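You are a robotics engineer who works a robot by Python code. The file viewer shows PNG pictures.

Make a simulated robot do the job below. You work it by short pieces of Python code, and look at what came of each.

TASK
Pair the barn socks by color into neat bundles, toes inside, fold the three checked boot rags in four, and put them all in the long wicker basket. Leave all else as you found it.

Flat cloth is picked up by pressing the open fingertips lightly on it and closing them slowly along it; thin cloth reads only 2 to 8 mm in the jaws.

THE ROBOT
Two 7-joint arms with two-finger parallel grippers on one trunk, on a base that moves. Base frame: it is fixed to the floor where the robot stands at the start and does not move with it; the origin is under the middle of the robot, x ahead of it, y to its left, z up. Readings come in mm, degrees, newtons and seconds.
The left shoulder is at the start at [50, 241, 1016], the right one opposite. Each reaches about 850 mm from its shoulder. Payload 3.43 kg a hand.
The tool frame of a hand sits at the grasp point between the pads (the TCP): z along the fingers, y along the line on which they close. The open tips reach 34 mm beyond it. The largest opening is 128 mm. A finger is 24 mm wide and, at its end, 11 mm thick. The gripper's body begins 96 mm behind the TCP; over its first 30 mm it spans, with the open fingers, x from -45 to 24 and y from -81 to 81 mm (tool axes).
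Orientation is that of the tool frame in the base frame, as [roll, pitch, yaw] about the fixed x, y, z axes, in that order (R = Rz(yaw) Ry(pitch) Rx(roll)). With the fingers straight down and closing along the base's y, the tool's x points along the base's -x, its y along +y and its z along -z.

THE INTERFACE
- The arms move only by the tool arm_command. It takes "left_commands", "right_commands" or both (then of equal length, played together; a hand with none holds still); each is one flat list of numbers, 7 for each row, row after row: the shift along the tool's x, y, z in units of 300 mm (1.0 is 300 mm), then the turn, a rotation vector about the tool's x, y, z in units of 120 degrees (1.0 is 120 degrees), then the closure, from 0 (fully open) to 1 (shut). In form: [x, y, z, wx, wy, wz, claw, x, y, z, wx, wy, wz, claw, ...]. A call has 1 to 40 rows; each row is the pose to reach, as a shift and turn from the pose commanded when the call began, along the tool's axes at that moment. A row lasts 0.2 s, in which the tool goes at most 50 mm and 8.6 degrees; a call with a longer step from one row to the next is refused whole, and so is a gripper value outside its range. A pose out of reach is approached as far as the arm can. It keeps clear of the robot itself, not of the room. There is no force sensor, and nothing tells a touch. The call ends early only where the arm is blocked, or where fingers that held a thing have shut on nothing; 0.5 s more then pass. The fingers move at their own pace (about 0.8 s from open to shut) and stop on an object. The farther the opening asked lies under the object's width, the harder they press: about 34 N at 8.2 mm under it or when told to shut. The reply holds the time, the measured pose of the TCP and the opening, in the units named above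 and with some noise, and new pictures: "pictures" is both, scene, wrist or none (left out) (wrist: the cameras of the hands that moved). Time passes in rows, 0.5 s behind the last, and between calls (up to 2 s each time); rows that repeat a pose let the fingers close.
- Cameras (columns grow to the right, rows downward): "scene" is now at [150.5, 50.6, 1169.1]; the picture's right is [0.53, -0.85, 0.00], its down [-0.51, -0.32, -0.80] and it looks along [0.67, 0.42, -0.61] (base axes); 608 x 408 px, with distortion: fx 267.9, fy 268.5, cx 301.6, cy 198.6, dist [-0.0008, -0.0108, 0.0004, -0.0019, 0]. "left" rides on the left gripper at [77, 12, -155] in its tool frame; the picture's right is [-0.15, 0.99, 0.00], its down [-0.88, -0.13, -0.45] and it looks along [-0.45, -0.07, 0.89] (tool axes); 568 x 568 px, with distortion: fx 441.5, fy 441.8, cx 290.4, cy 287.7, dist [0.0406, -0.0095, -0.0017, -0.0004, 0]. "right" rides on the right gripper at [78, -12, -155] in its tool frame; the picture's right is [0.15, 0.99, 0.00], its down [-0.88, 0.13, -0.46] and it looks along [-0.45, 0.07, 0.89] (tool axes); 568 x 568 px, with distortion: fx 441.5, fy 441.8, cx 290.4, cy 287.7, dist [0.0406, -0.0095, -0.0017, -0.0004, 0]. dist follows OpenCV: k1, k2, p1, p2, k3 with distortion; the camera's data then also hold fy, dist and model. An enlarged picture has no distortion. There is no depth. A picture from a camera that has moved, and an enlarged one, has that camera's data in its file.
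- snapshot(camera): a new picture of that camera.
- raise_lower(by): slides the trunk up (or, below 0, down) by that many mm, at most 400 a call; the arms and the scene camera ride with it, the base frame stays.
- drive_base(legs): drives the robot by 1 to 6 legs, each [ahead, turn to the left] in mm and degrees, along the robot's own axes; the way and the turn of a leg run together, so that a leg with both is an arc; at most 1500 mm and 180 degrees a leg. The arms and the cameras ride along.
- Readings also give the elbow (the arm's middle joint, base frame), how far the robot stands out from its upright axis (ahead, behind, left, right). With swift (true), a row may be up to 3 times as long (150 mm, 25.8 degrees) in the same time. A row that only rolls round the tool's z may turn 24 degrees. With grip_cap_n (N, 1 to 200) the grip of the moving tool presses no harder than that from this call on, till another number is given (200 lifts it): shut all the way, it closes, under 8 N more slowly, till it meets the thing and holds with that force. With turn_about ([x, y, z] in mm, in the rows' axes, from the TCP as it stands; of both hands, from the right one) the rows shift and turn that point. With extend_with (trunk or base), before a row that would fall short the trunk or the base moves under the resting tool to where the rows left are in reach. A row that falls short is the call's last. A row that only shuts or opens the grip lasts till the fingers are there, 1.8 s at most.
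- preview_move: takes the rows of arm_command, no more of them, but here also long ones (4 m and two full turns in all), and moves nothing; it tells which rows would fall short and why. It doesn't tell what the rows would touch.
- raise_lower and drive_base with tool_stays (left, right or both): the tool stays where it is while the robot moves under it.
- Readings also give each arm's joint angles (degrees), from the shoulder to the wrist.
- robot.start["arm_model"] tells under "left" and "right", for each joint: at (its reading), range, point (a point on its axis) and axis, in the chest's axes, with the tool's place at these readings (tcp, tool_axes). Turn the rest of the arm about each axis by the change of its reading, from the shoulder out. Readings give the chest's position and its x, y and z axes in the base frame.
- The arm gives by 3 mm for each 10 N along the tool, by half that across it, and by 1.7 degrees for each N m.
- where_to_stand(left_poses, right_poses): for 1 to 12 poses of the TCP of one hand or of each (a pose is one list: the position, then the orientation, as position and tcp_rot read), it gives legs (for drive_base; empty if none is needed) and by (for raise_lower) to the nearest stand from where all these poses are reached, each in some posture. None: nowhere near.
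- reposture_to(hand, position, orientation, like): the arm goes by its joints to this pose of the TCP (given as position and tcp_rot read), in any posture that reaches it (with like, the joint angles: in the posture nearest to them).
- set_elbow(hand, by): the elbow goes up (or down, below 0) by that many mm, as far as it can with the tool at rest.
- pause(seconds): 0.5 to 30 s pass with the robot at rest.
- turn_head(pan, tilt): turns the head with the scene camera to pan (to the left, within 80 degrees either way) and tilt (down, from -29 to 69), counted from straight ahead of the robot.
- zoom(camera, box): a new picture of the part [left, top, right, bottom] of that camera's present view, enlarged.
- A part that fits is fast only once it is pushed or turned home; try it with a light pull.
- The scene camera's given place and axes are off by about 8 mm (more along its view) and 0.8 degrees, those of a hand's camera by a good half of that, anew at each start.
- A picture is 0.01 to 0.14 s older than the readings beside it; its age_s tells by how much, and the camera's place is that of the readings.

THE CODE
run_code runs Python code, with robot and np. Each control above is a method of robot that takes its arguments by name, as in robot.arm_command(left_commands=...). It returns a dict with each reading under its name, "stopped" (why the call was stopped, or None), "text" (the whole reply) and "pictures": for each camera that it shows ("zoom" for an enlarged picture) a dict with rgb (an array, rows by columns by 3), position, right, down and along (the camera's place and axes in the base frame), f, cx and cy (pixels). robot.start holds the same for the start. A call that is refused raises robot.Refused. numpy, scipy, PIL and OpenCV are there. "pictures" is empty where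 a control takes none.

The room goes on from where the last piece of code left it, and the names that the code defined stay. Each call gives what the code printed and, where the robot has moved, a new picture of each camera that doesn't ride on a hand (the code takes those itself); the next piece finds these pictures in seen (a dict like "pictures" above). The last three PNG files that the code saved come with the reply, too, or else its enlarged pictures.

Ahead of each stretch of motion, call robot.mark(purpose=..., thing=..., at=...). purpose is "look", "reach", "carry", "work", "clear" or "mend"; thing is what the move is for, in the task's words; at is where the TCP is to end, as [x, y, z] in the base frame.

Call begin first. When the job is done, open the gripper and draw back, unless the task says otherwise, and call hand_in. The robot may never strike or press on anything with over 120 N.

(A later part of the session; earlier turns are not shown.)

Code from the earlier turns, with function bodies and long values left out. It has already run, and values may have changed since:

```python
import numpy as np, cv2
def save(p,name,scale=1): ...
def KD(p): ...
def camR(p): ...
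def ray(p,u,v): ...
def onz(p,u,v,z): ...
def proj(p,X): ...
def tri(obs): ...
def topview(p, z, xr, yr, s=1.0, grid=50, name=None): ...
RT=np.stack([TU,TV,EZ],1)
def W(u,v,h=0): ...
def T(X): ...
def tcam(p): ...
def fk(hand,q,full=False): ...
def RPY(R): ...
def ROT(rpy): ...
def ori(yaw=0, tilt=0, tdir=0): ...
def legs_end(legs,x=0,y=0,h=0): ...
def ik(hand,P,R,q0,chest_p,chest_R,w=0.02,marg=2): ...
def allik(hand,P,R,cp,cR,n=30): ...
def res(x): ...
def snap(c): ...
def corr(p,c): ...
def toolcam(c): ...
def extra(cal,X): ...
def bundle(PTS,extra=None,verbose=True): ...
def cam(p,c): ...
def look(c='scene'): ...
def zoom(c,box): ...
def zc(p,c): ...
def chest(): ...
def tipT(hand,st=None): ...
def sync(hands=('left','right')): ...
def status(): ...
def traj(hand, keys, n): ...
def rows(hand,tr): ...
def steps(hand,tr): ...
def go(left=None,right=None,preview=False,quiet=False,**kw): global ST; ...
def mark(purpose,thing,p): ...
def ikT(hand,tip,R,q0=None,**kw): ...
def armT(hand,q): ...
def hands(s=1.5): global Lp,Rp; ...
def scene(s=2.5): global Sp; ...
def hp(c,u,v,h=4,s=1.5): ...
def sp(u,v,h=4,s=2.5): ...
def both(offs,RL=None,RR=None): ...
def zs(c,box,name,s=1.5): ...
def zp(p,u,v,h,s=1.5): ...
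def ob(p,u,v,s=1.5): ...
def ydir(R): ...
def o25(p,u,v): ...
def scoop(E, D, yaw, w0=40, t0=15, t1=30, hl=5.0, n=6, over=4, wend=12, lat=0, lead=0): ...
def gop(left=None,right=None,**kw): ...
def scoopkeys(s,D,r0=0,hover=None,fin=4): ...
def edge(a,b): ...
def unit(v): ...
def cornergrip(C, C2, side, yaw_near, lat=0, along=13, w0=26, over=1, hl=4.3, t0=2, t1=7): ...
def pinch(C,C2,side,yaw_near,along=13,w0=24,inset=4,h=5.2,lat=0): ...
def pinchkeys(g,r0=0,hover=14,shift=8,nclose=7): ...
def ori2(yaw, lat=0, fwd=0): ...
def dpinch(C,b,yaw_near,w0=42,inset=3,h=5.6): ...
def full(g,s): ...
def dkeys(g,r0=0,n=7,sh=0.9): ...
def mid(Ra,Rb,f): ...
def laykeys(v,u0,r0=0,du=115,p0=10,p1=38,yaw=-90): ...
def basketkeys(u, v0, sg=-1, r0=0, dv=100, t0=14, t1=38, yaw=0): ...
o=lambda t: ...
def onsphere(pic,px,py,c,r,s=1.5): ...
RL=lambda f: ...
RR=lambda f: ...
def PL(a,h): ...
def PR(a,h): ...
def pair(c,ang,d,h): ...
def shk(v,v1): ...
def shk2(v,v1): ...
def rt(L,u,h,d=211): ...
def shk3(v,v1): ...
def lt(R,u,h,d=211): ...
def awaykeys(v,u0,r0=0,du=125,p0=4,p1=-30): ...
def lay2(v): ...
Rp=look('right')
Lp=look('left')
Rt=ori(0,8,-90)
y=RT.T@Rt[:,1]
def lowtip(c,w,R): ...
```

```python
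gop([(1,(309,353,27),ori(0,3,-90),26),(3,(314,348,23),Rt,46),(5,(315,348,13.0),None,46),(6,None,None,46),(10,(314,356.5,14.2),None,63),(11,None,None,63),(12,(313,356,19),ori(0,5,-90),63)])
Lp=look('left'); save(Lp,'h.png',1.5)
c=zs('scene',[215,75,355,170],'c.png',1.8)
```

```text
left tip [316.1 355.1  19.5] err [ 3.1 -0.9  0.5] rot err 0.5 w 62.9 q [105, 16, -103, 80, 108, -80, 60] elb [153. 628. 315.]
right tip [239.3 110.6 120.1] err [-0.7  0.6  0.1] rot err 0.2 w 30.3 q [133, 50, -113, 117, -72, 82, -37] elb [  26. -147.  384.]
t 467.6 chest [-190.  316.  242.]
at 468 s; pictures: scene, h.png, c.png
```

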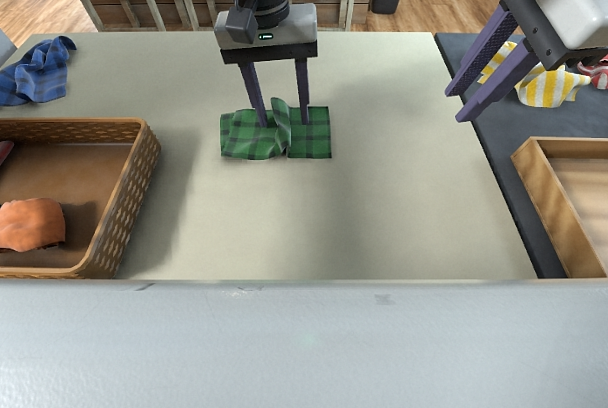

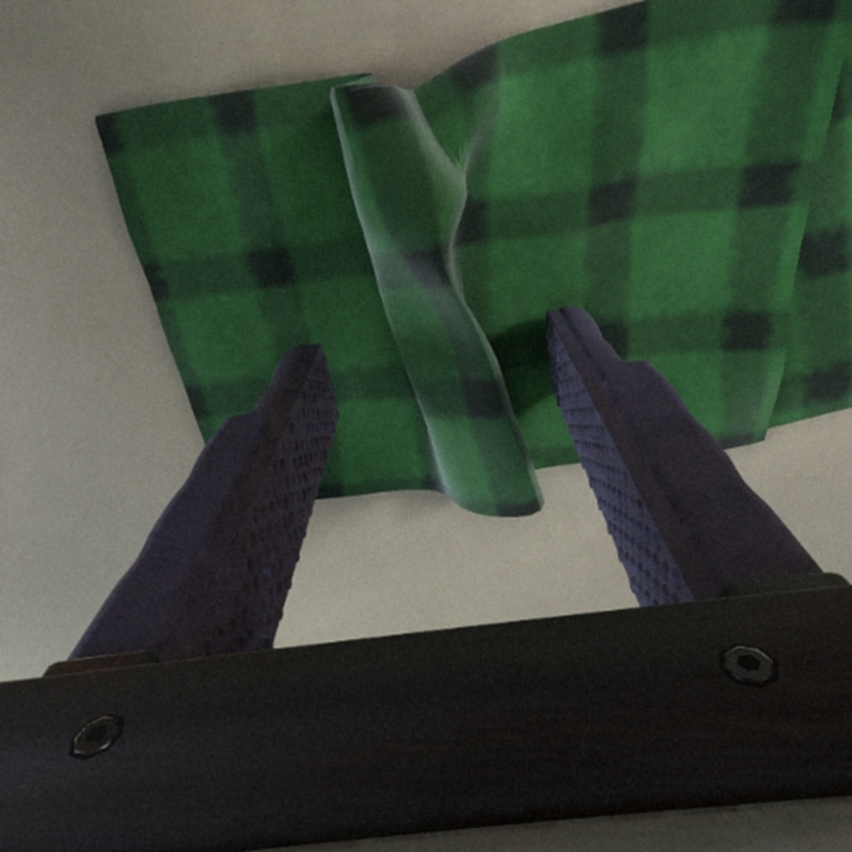

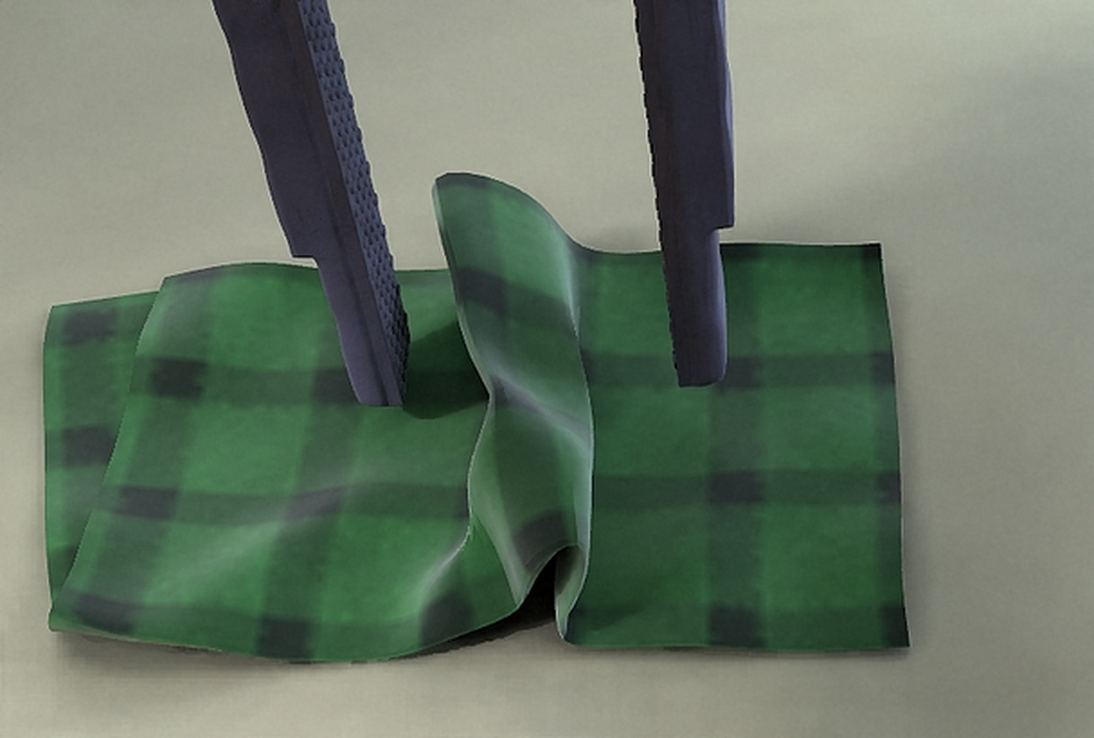

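```python
mark('mend','green boot rag',(318,368,7))
gop([(2,(318,360,16),ori(0),54),(4,(318,360,6.6),None,54),(5,None,None,54),(9,(318,369,6.6),None,72),(10,None,None,72),(12,(314,368,18),None,72)])
Lp=look('left'); save(Lp,'h.png',1.5)
c=zs('scene',[205,75,345,170],'c.png',1.8)
```

```text
left tip [316.1 366.9  17.8] err [ 2.1 -1.1 -0.2] rot err 0.4 w 71.6 q [106, 14, -105, 78, 108, -83, 61] elb [153. 616. 321.]
right tip [239.3 110.8 120.5] err [-0.7  0.8  0.5] rot err 0.3 w 30.3 q [133, 50, -113, 117, -72, 83, -37] elb [  26. -147.  383.]
t 470.3 chest [-190.  317.  242.]
at 470 s; pictures: scene, h.png, c.png
```

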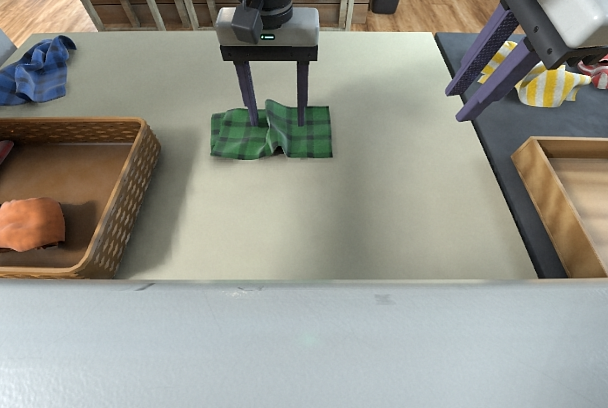

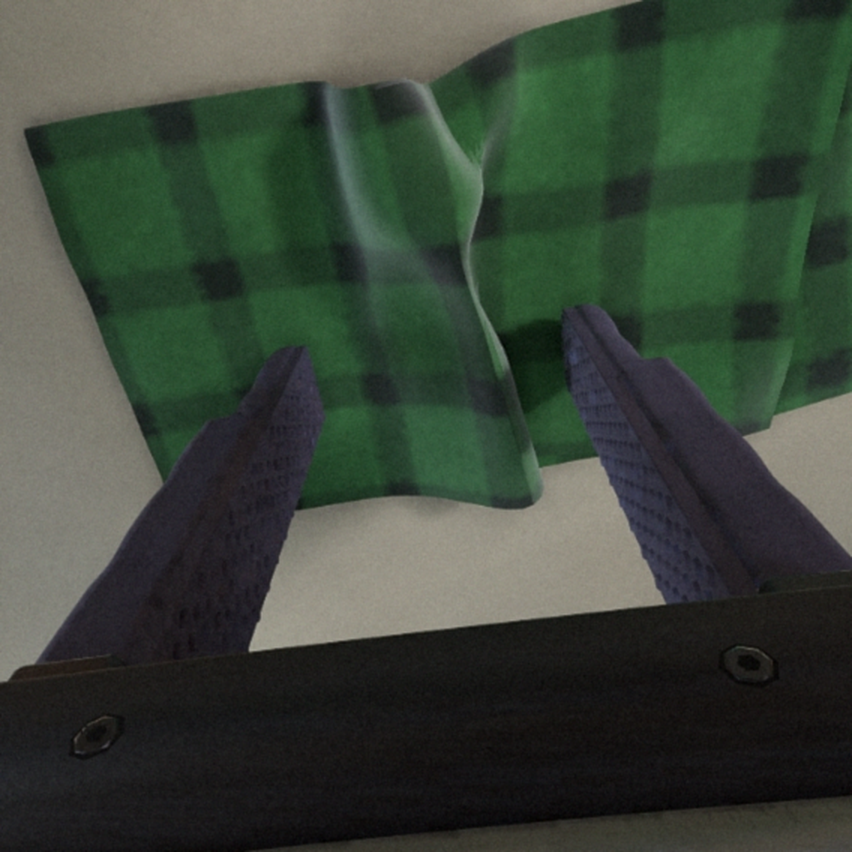

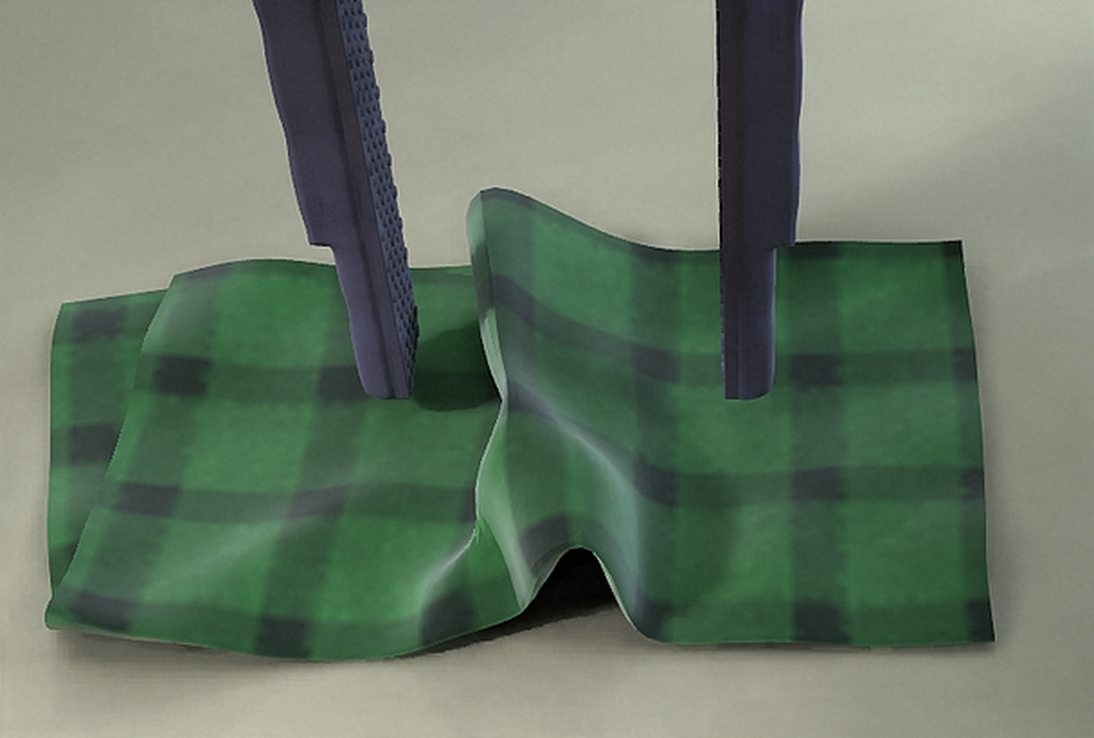

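```python
mark('mend','green boot rag',(334,386,8))
gop([(2,(334,362,17),None,60),(4,(334,362,7.4),None,60),(5,None,None,60),(13,(334,388,7.4),None,112),(14,None,None,112),(16,(330,386,20),None,110)])
Lp=look('left'); save(Lp,'h.png',1.5)
c=zs('scene',[180,75,345,170],'c.png',1.8)
```

```text
left tip [332.2 385.4  19.8] err [ 2.2 -0.6 -0.2] rot err 0.4 w 109.9 q [106, 15, -106, 75, 108, -84, 56] elb [152. 623. 319.]
right tip [239.3 110.6 120.1] err [-0.7  0.6  0.1] rot err 0.3 w 30.3 q [133, 50, -113, 117, -72, 82, -37] elb [  26. -147.  384.]
t 474.1 chest [-190.  316.  242.]
at 474 s; pictures: scene, h.png, c.png
```

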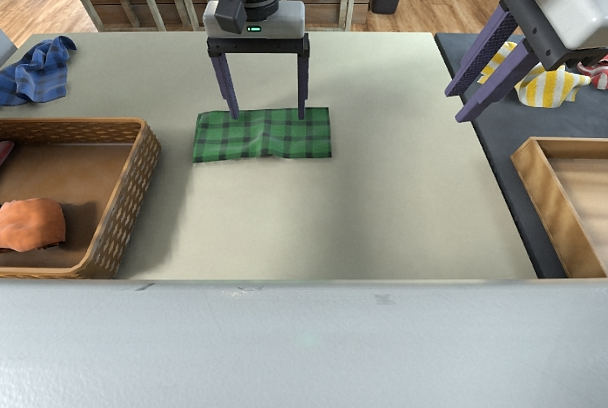

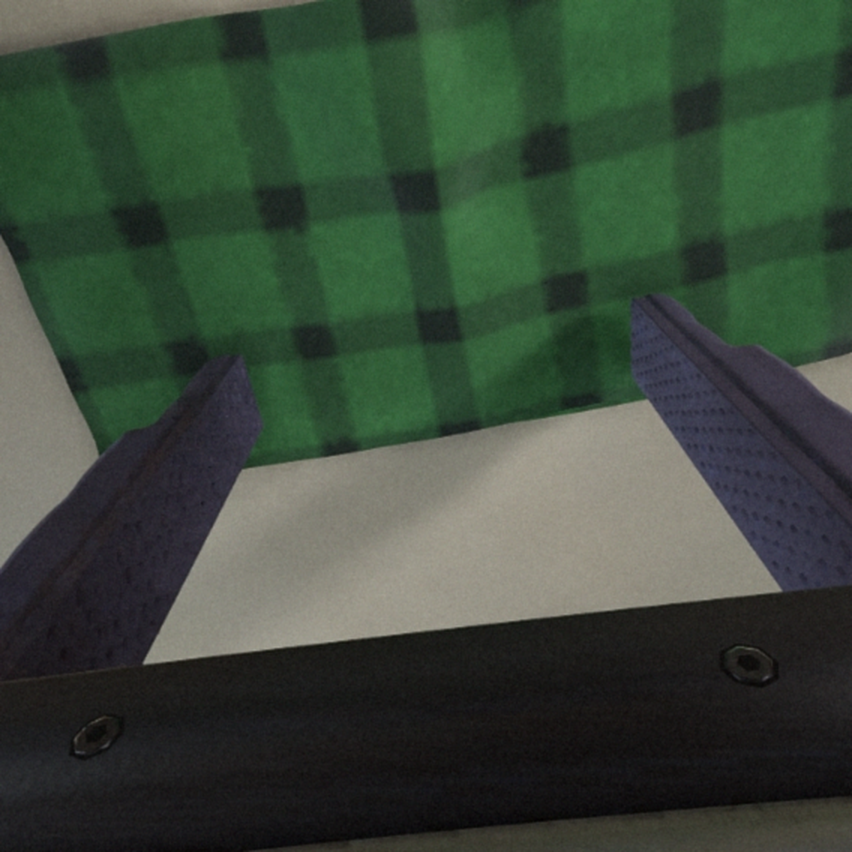

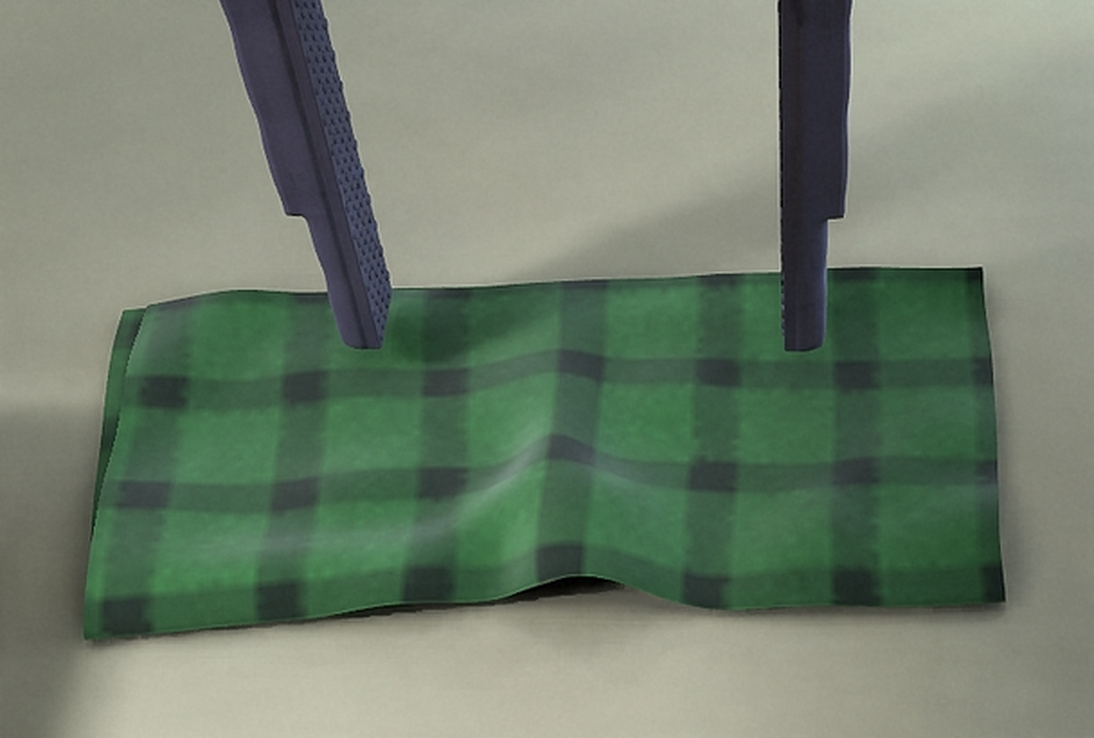

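```python
for n,(x,y,h) in dict(fl=(86,638,11),fr=(1004,601,10),orr=(982,267,12),ol=(122,311,9),olt=(150,305,11),c1=(548,448,17),c2=(556,362,13),cf=(540,582,14),co=(562,283,10),s3=(418,485,10),s5=(688,476,10)).items(): print(n,np.round(zp(c,x,y,h,1.8),1))
for n,(x,y,h) in dict(c1=(438,187,17),c2=(458,322,13),s3=(566,145,10),s5=(305,203,10),s3b=(586,286,10),s5b=(333,338,10)).items(): print(n,np.round(zp(Lp,x,y,h,1.5),1))
```

```text
fl [224.3 503.2  11. ]
fr [238.  271.4  10. ]
orr [359.8 271.9  12. ]
ol [344.2 519.1   9. ]
olt [344.4 510.5  11. ]
c1 [283.6 390.7  17. ]
c2 [319.8 392.   13. ]
cf [240.4 389.7  14. ]
co [355.  393.4  10. ]
s3 [276.9 425.9  10. ]
s5 [280.4 353.9  10. ]
c1 [285.  391.9  17. ]
c2 [322.5 392.5  13. ]
s3 [280.6 426.3  10. ]
s5 [284.7 355.8  10. ]
s3b [318.3 430.1  10. ]
s5b [323.  355.1  10. ]
at 474 s; pictures: none, as the robot has not moved
```

```python
mark('reach','green boot rag',(292,393,7))
gop([(3,(292,393,17),ori(2),58),(5,(292,393,6.6),None,58),(6,None,None,58),(10,None,None,34),(11,None,None,34)])
c=zs('scene',[180,85,345,180],'c.png',1.8)
```

```text
left tip [294.5 391.2   9.2] err [ 2.5 -1.8  2.6] rot err 0.1 w 33.3 q [106, 20, -106, 87, 106, -81, 66] elb [145. 648. 320.]
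right tip [239.1 110.6 120.3] err [-0.9  0.6  0.3] rot err 0.3 w 30.3 q [133, 50, -113, 117, -72, 82, -37] elb [  26. -147.  384.]
t 477.4 chest [-190.  316.  242.]
at 477 s; pictures: scene, c.png
```

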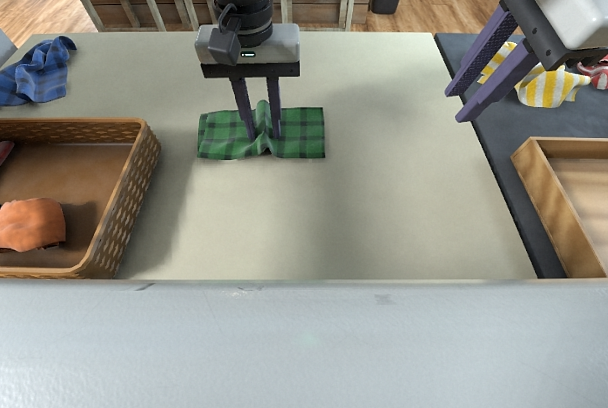

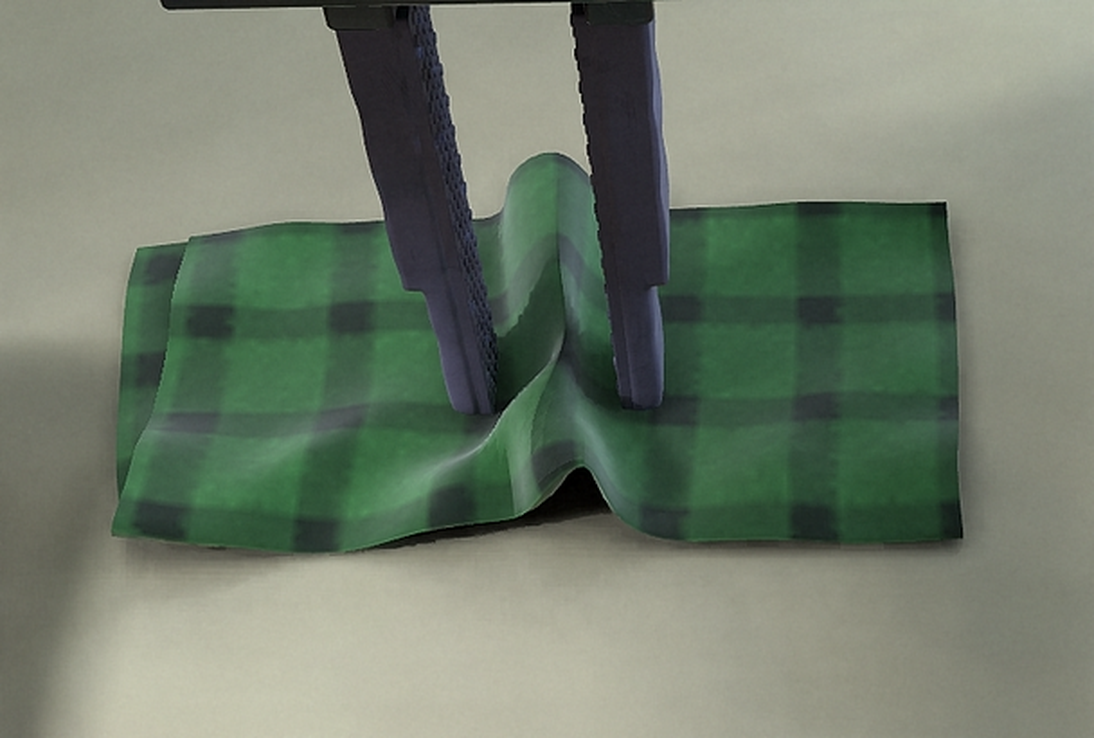

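```python
gop([(1,(292,394,6.6),None,31),(5,(292,402,6.6),None,14),(6,(292,404.5,7.0),None,8),(7,(292,406,8),None,0),(8,None,None,0)])
Lp=look('left'); save(Lp,'h.png',1.5)
c=zs('scene',[180,85,345,180],'c.png',1.8)
```

```text
left tip [294.4 404.4   9.2] err [ 2.4 -1.6  1.2] rot err 0.5 w 3.1 q [107, 22, -107, 89, 106, -81, 65] elb [142. 657. 323.]
right tip [239.8 110.3 120.1] err [-0.2  0.3  0.1] rot err 0.3 w 30.3 q [133, 50, -113, 117, -72, 82, -38] elb [  26. -147.  383.]
t 479.1 chest [-190.  316.  242.]
at 479 s; pictures: scene, h.png, c.png
```

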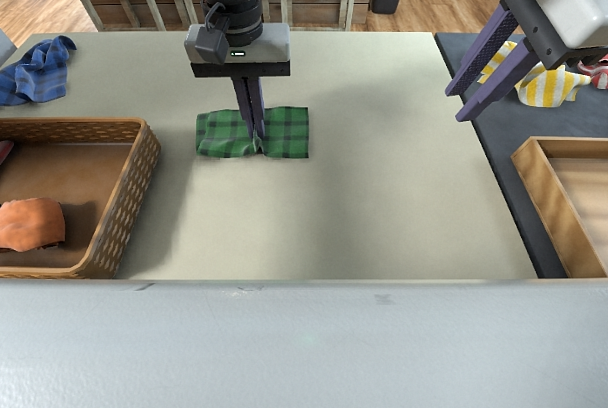

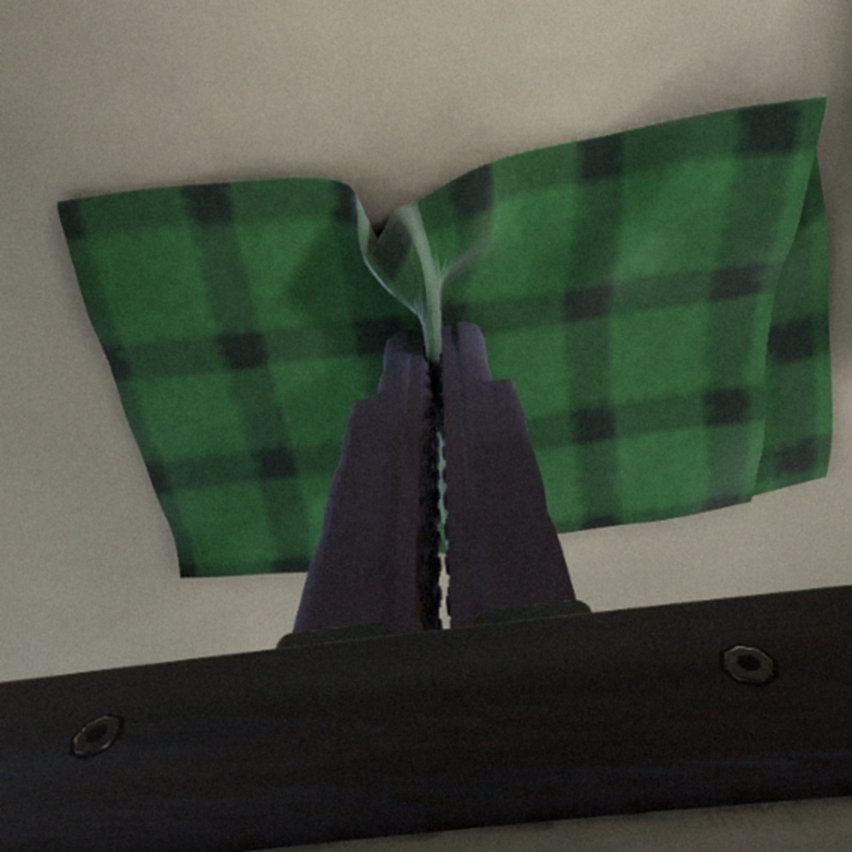

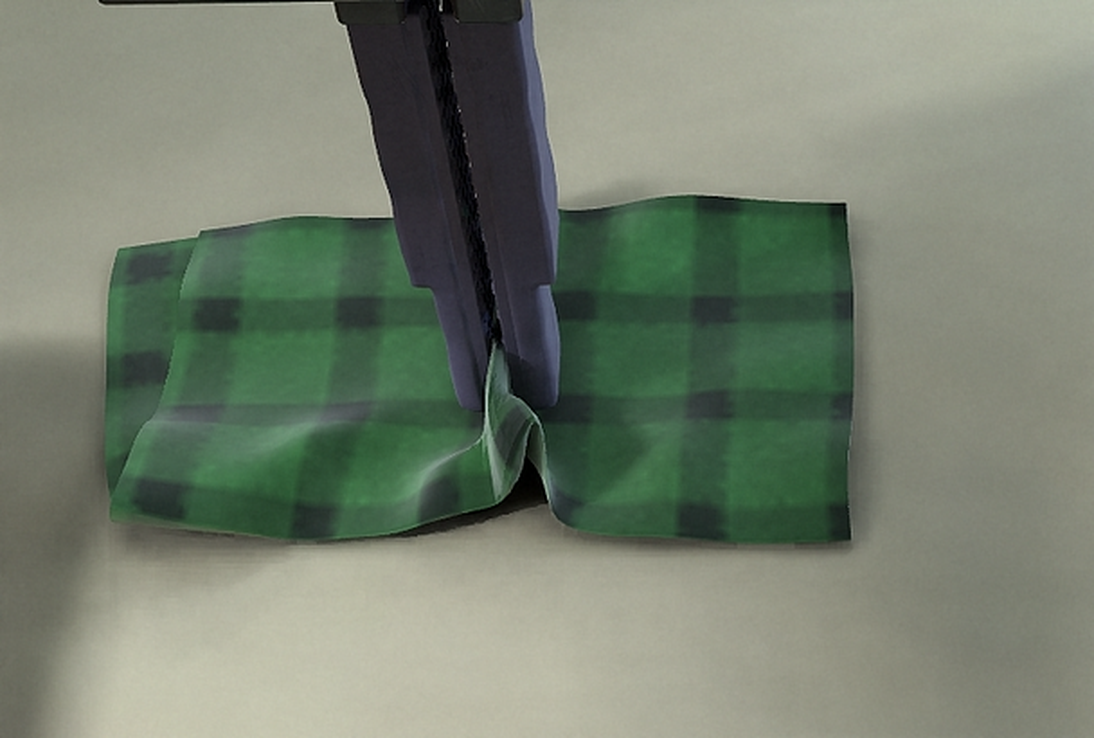

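```python
mark('work','green boot rag',(270,420,165))
gop([(3,(292,406,50),None,0),(6,(290,408,110),None,0),(9,(270,420,165),ori(0),0)])
Lp=look('left'); save(Lp,'h.png',1.5)
c=zs('scene',[170,10,320,150],'c.png',1.8)
```

```text
left tip [273.4 418.  165.7] err [ 3.4 -2.   0.7] rot err 0.6 w 3.1 q [120, 24, -98, 84, 117, -98, 61] elb [112. 665. 388.]
right tip [239.8 110.3 119.9] err [-0.2  0.3 -0.1] rot err 0.2 w 30.3 q [133, 50, -113, 117, -72, 82, -37] elb [  27. -147.  384.]
t 481.4 chest [-190.  316.  243.]
at 482 s; pictures: scene, h.png, c.png
```

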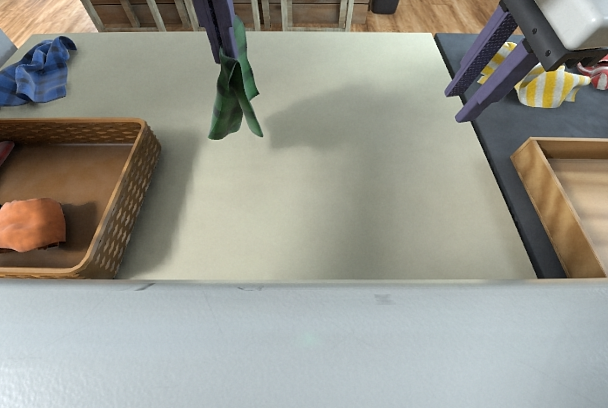

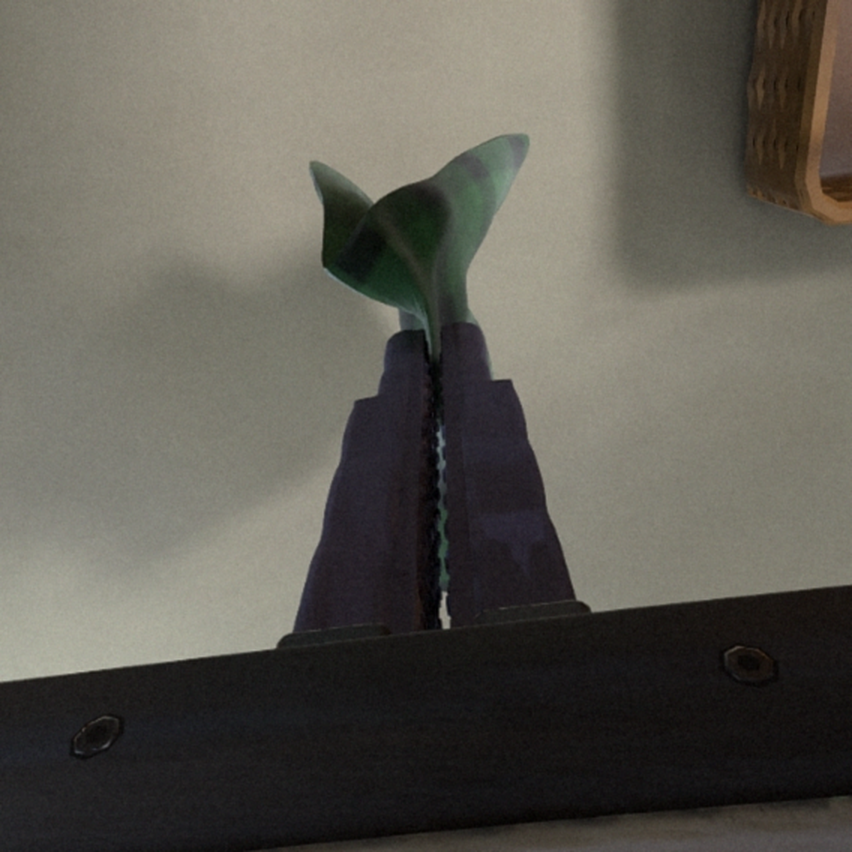

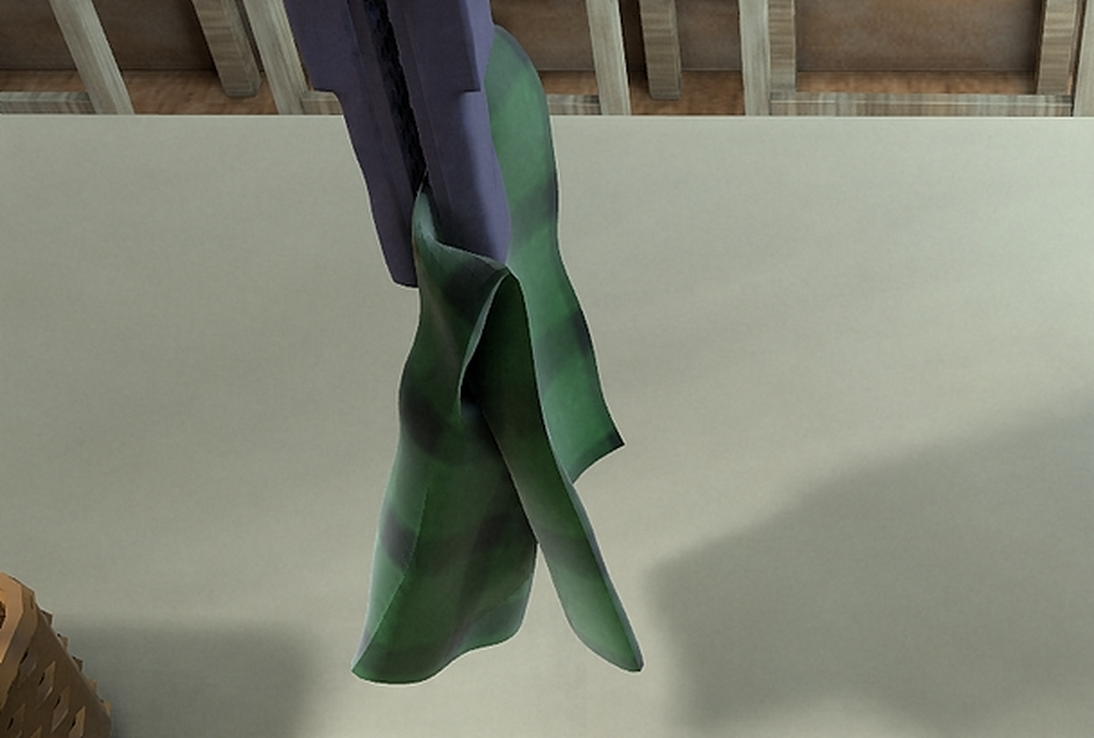

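```python
print(tri([ob(c,354,668,1.8),ob(Lp,527,136,1.5)]),tri([ob(c,640,670,1.8),ob(Lp,311,161,1.5)]),tri([ob(c,508,268,1.8),ob(Lp,324,266,1.5)]))
def inkeys(u,v1,r0=0):
    o=lambda t: ori(0,t,-90)
    return [(r0,(u,v1-160,180),o(8),0),(r0+2,(u,v1-152,135),o(14),0),(r0+4,(u,v1-130,110),o(19),0),(r0+6,(u,v1-95,84),o(25),0),(r0+8,(u,v1-56,55),o(31),0),(r0+10,(u,v1-23,35),o(35),0),(r0+12,(u,v1,26),o(37),0)]
def outkeys(u,v1,r0=0):
    o=lambda t: ori(0,t,-90)
    return [(r0+2,(u,v1+4,31),None,26),(r0+4,(u,v1+33,49),o(31),28),(r0+7,(u,v1+36,115),o(12),36)]
K=[(3,(245,500,190),ori(0,3,-90),0)]+inkeys(203,797,7)
go(K+outkeys(203,797,19),preview=True)
```

```text
(array([223.8, 458.9,  74.2]), [0.0, 0.0]) (array([221.1, 378.2,  76.6]), [0.0, 0.0]) (array([237.7, 394.7, 183.1]), [0.0, 0.0])
{'left': (43.2, 6.3)}
every row is in reach
at 482 s; pictures: scene
```

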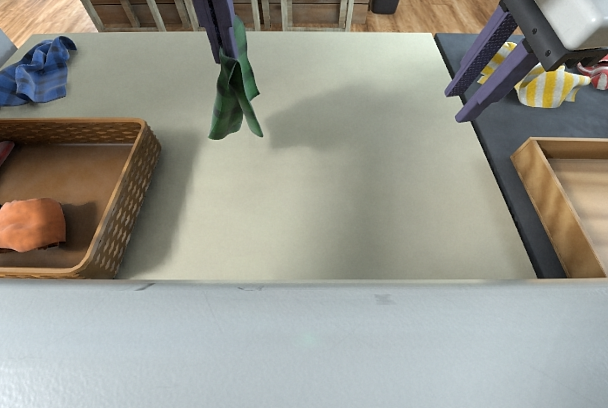

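```python
mark('carry','green boot rag',(203,797,26))
def inkeys(u,v1,r0=0):
    o=lambda t: ori(0,t,-90)
    return [(r0,(u,v1-175,178),o(6),0),(r0+2,(u,v1-166,118),o(12),0),(r0+4,(u,v1-135,100),o(18),0),(r0+6,(u,v1-102,85),o(24),0),(r0+8,(u,v1-62,58),o(30),0),(r0+10,(u,v1-26,36),o(35),0),(r0+12,(u,v1,26),o(37),0)]
gop([(3,(245,500,186),ori(0,2,-90),0)]+inkeys(202,797,7))
Lp=look('left'); save(Lp,'h.png',1.8)
c=zs('scene',[0,105,170,215],'c.png',1.8)
```

```text
left tip [201.9 795.8  28.7] err [-0.1 -1.2  2.7] rot err 0.5 w 3.1 q [101, 83, -102, 69, 128, -98, -12] elb [-84. 863. 249.]
right tip [239.9 110.4 120.1] err [-0.1  0.4  0.1] rot err 0.3 w 30.3 q [133, 50, -113, 117, -72, 82, -37] elb [  26. -147.  383.]
t 486.6 chest [-190.  316.  242.]
at 487 s; pictures: scene, h.png, c.png
```

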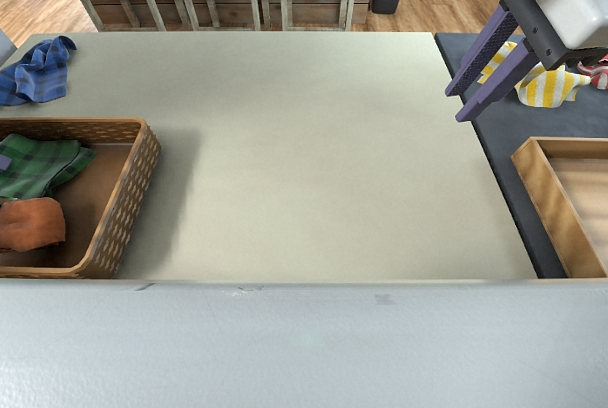

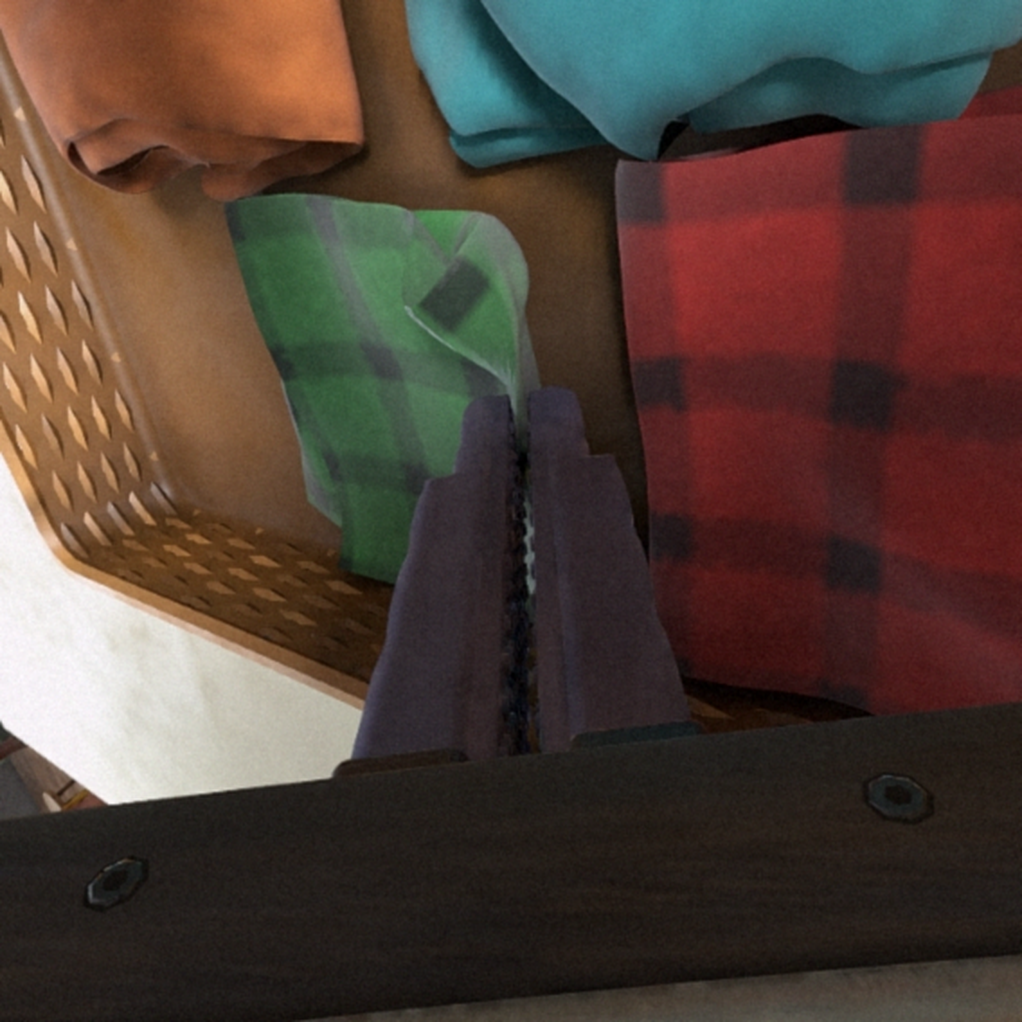

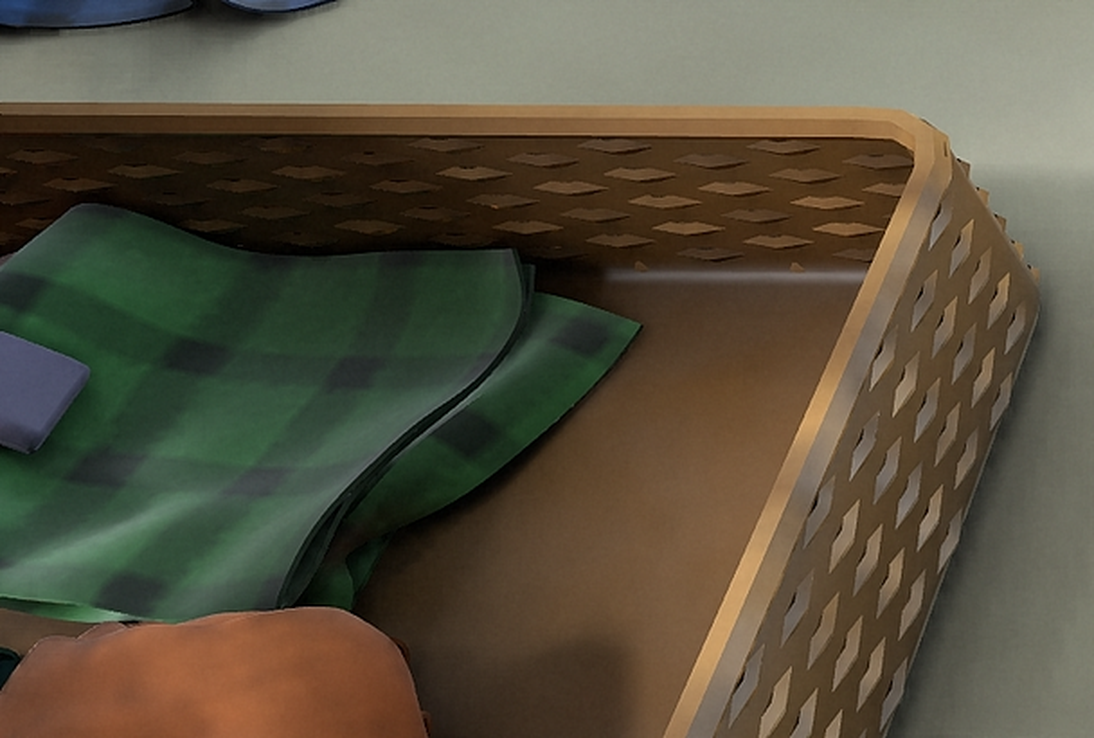

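```python
a=zs('left',[110,80,310,280],'a.png',1.5)
c=zs('scene',[20,160,90,210],'c.png',1.6)
print(np.round(zp(Lp,228,203,22,1.8)),np.round(zp(Lp,342,570,24,1.8)),np.round(zp(Lp,618,162,24,1.8)),np.round(zp(Lp,528,270,26,1.8)))
```

```text
[145. 693.  22.] [266. 699.  24.] [144. 823.  24.] [163. 800.  26.]
at 487 s; pictures: a.png, c.png
```

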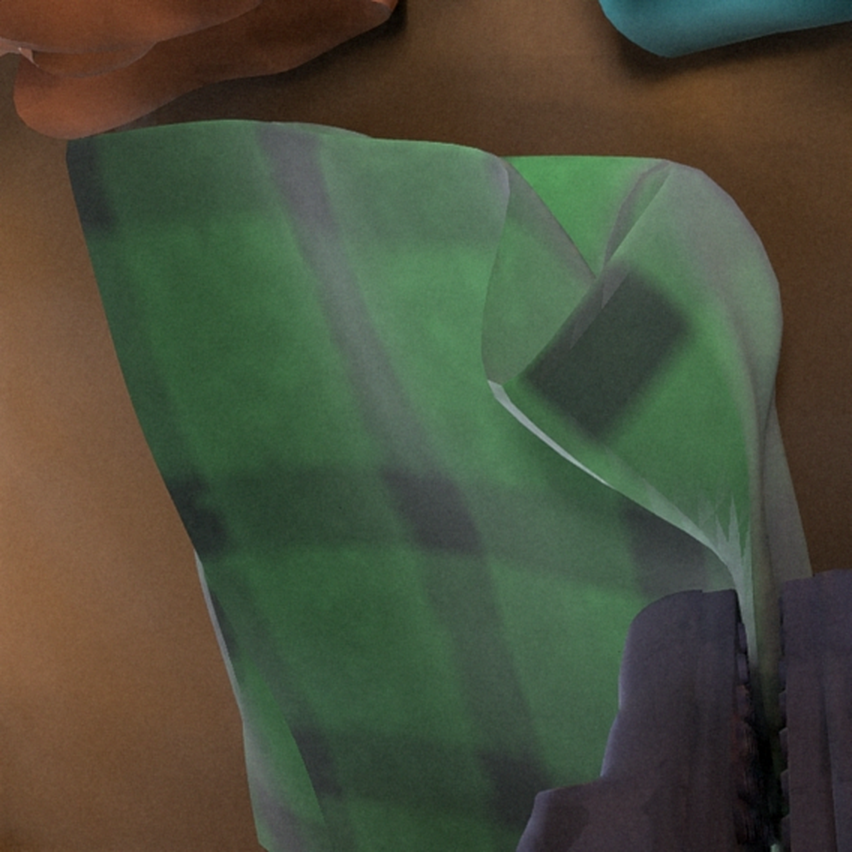

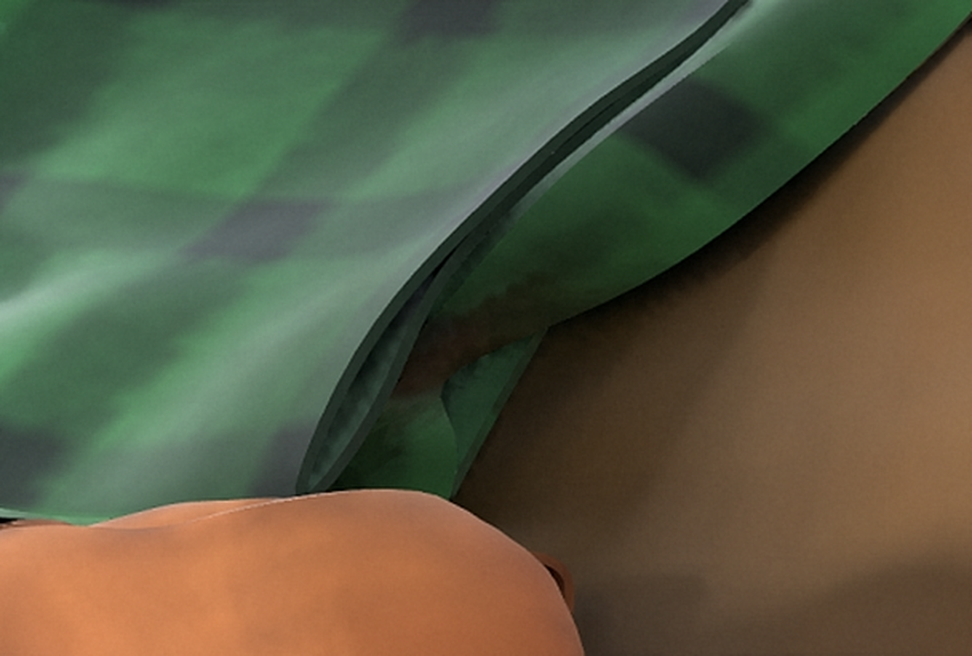

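```python
mark('clear','green boot rag',(202,815,120))
o=lambda t: ori(0,t,-90)
gop([(2,(202,801,32),None,24),(4,(202,828,48),o(32),26),(7,(202,815,120),o(12),30)])
Lp=look('left'); save(Lp,'h.png',1.8)
c=zs('scene',[0,105,170,215],'c.png',1.8)
```

```text
left tip [202.5 813.5 122.7] err [ 0.5 -1.5  2.7] rot err 1.1 w 30.2 q [118, 80, -96, 83, 104, -110, 8] elb [-77. 860. 276.]
right tip [239.9 110.4 120. ] err [-0.1  0.4  0. ] rot err 0.3 w 30.3 q [133, 50, -113, 117, -72, 82, -37] elb [  27. -147.  384.]
t 488.5 chest [-190.  317.  244.]
at 488 s; pictures: scene, h.png, c.png
```

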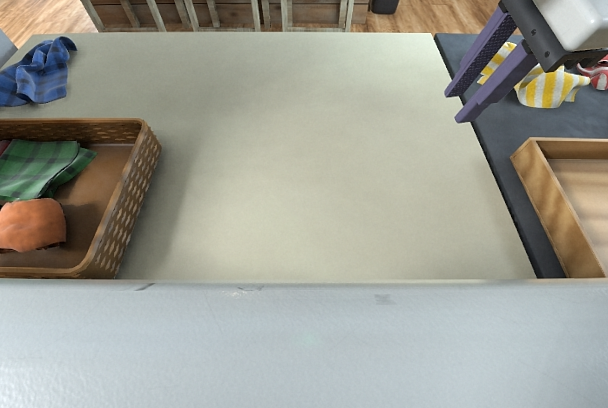

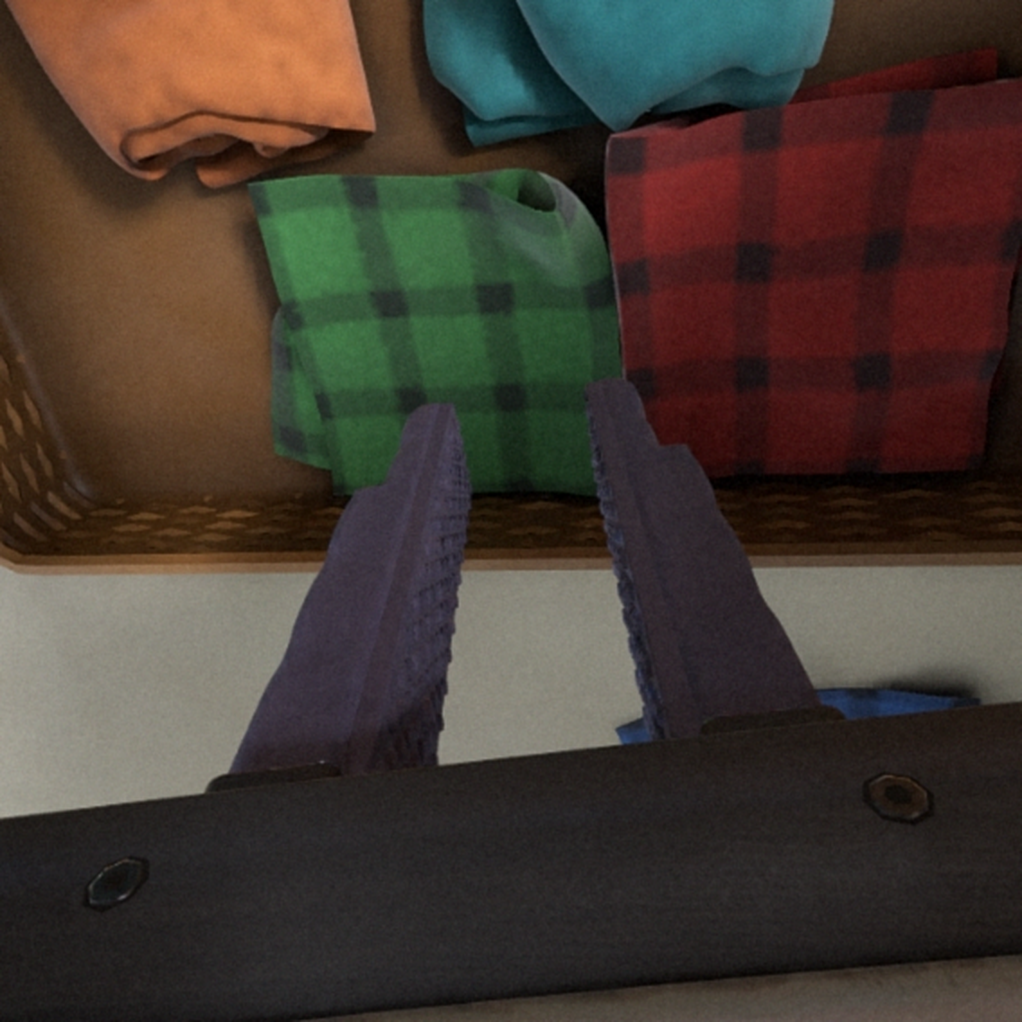

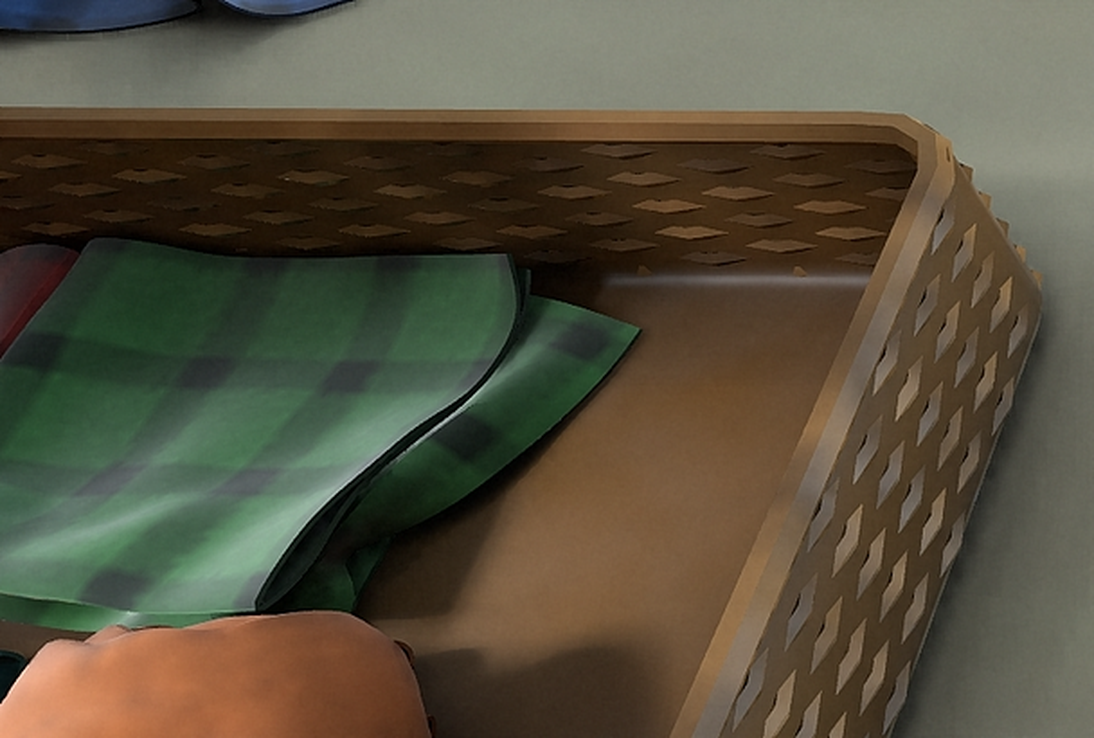

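```python
a=zs('left',[250,70,370,190],'a.png',1.5)
for n,(x,y,h) in dict(nr=(249,183,22),fr=(335,495,24),B=(275,453,16),crestfar=(600,495,24),curl=(548,210,45),base1=(490,195,24),base2=(605,265,24)).items(): print(n,np.round(zp(Lp,x,y,h,1.8)))
print(Lp['position'])
```

```text
nr [145. 704.  22.]
fr [263. 705.  24.]
B [247. 679.  16.]
crestfar [267. 815.  24.]
curl [161. 810.  45.]
base1 [157. 788.  24.]
base2 [183. 824.  24.]
[132.2  855.82 296.  ]
at 488 s; pictures: a.png
```

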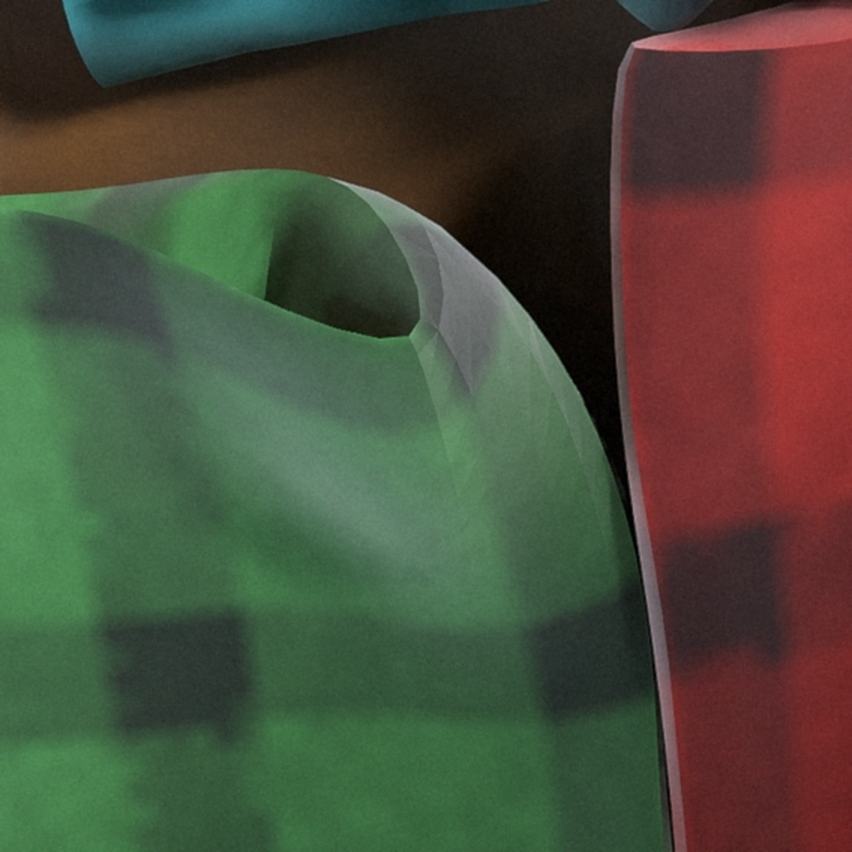

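```python
mark('work','green boot rag',(165,806,20))
gop([(3,(192,786,62),o(14),0),(5,(184,789,38),None,0),(7,(170,802,25),None,0),(8,(165,807,20),None,0),(9,None,None,0),(11,(163,812,45),None,0),(14,(215,815,125),ori2(0,0,10)@np.eye(3) if False else ori(0,14,-50),30)])
Lp=look('left'); save(Lp,'h.png',1.8)
c=zs('scene',[0,105,170,215],'c.png',1.8)
```

```text
left tip [215.4 813.1 127.9] err [ 0.4 -1.9  2.9] rot err 0.5 w 30.0 q [113, 85, -88, 89, 102, -105, 9] elb [-99. 865. 264.]
right tip [240.  110.4 119.9] err [-0.   0.4 -0.1] rot err 0.3 w 30.3 q [133, 50, -113, 117, -72, 82, -37] elb [  27. -147.  384.]
t 491.8 chest [-190.  316.  244.]
at 492 s; pictures: scene, h.png, c.png
```

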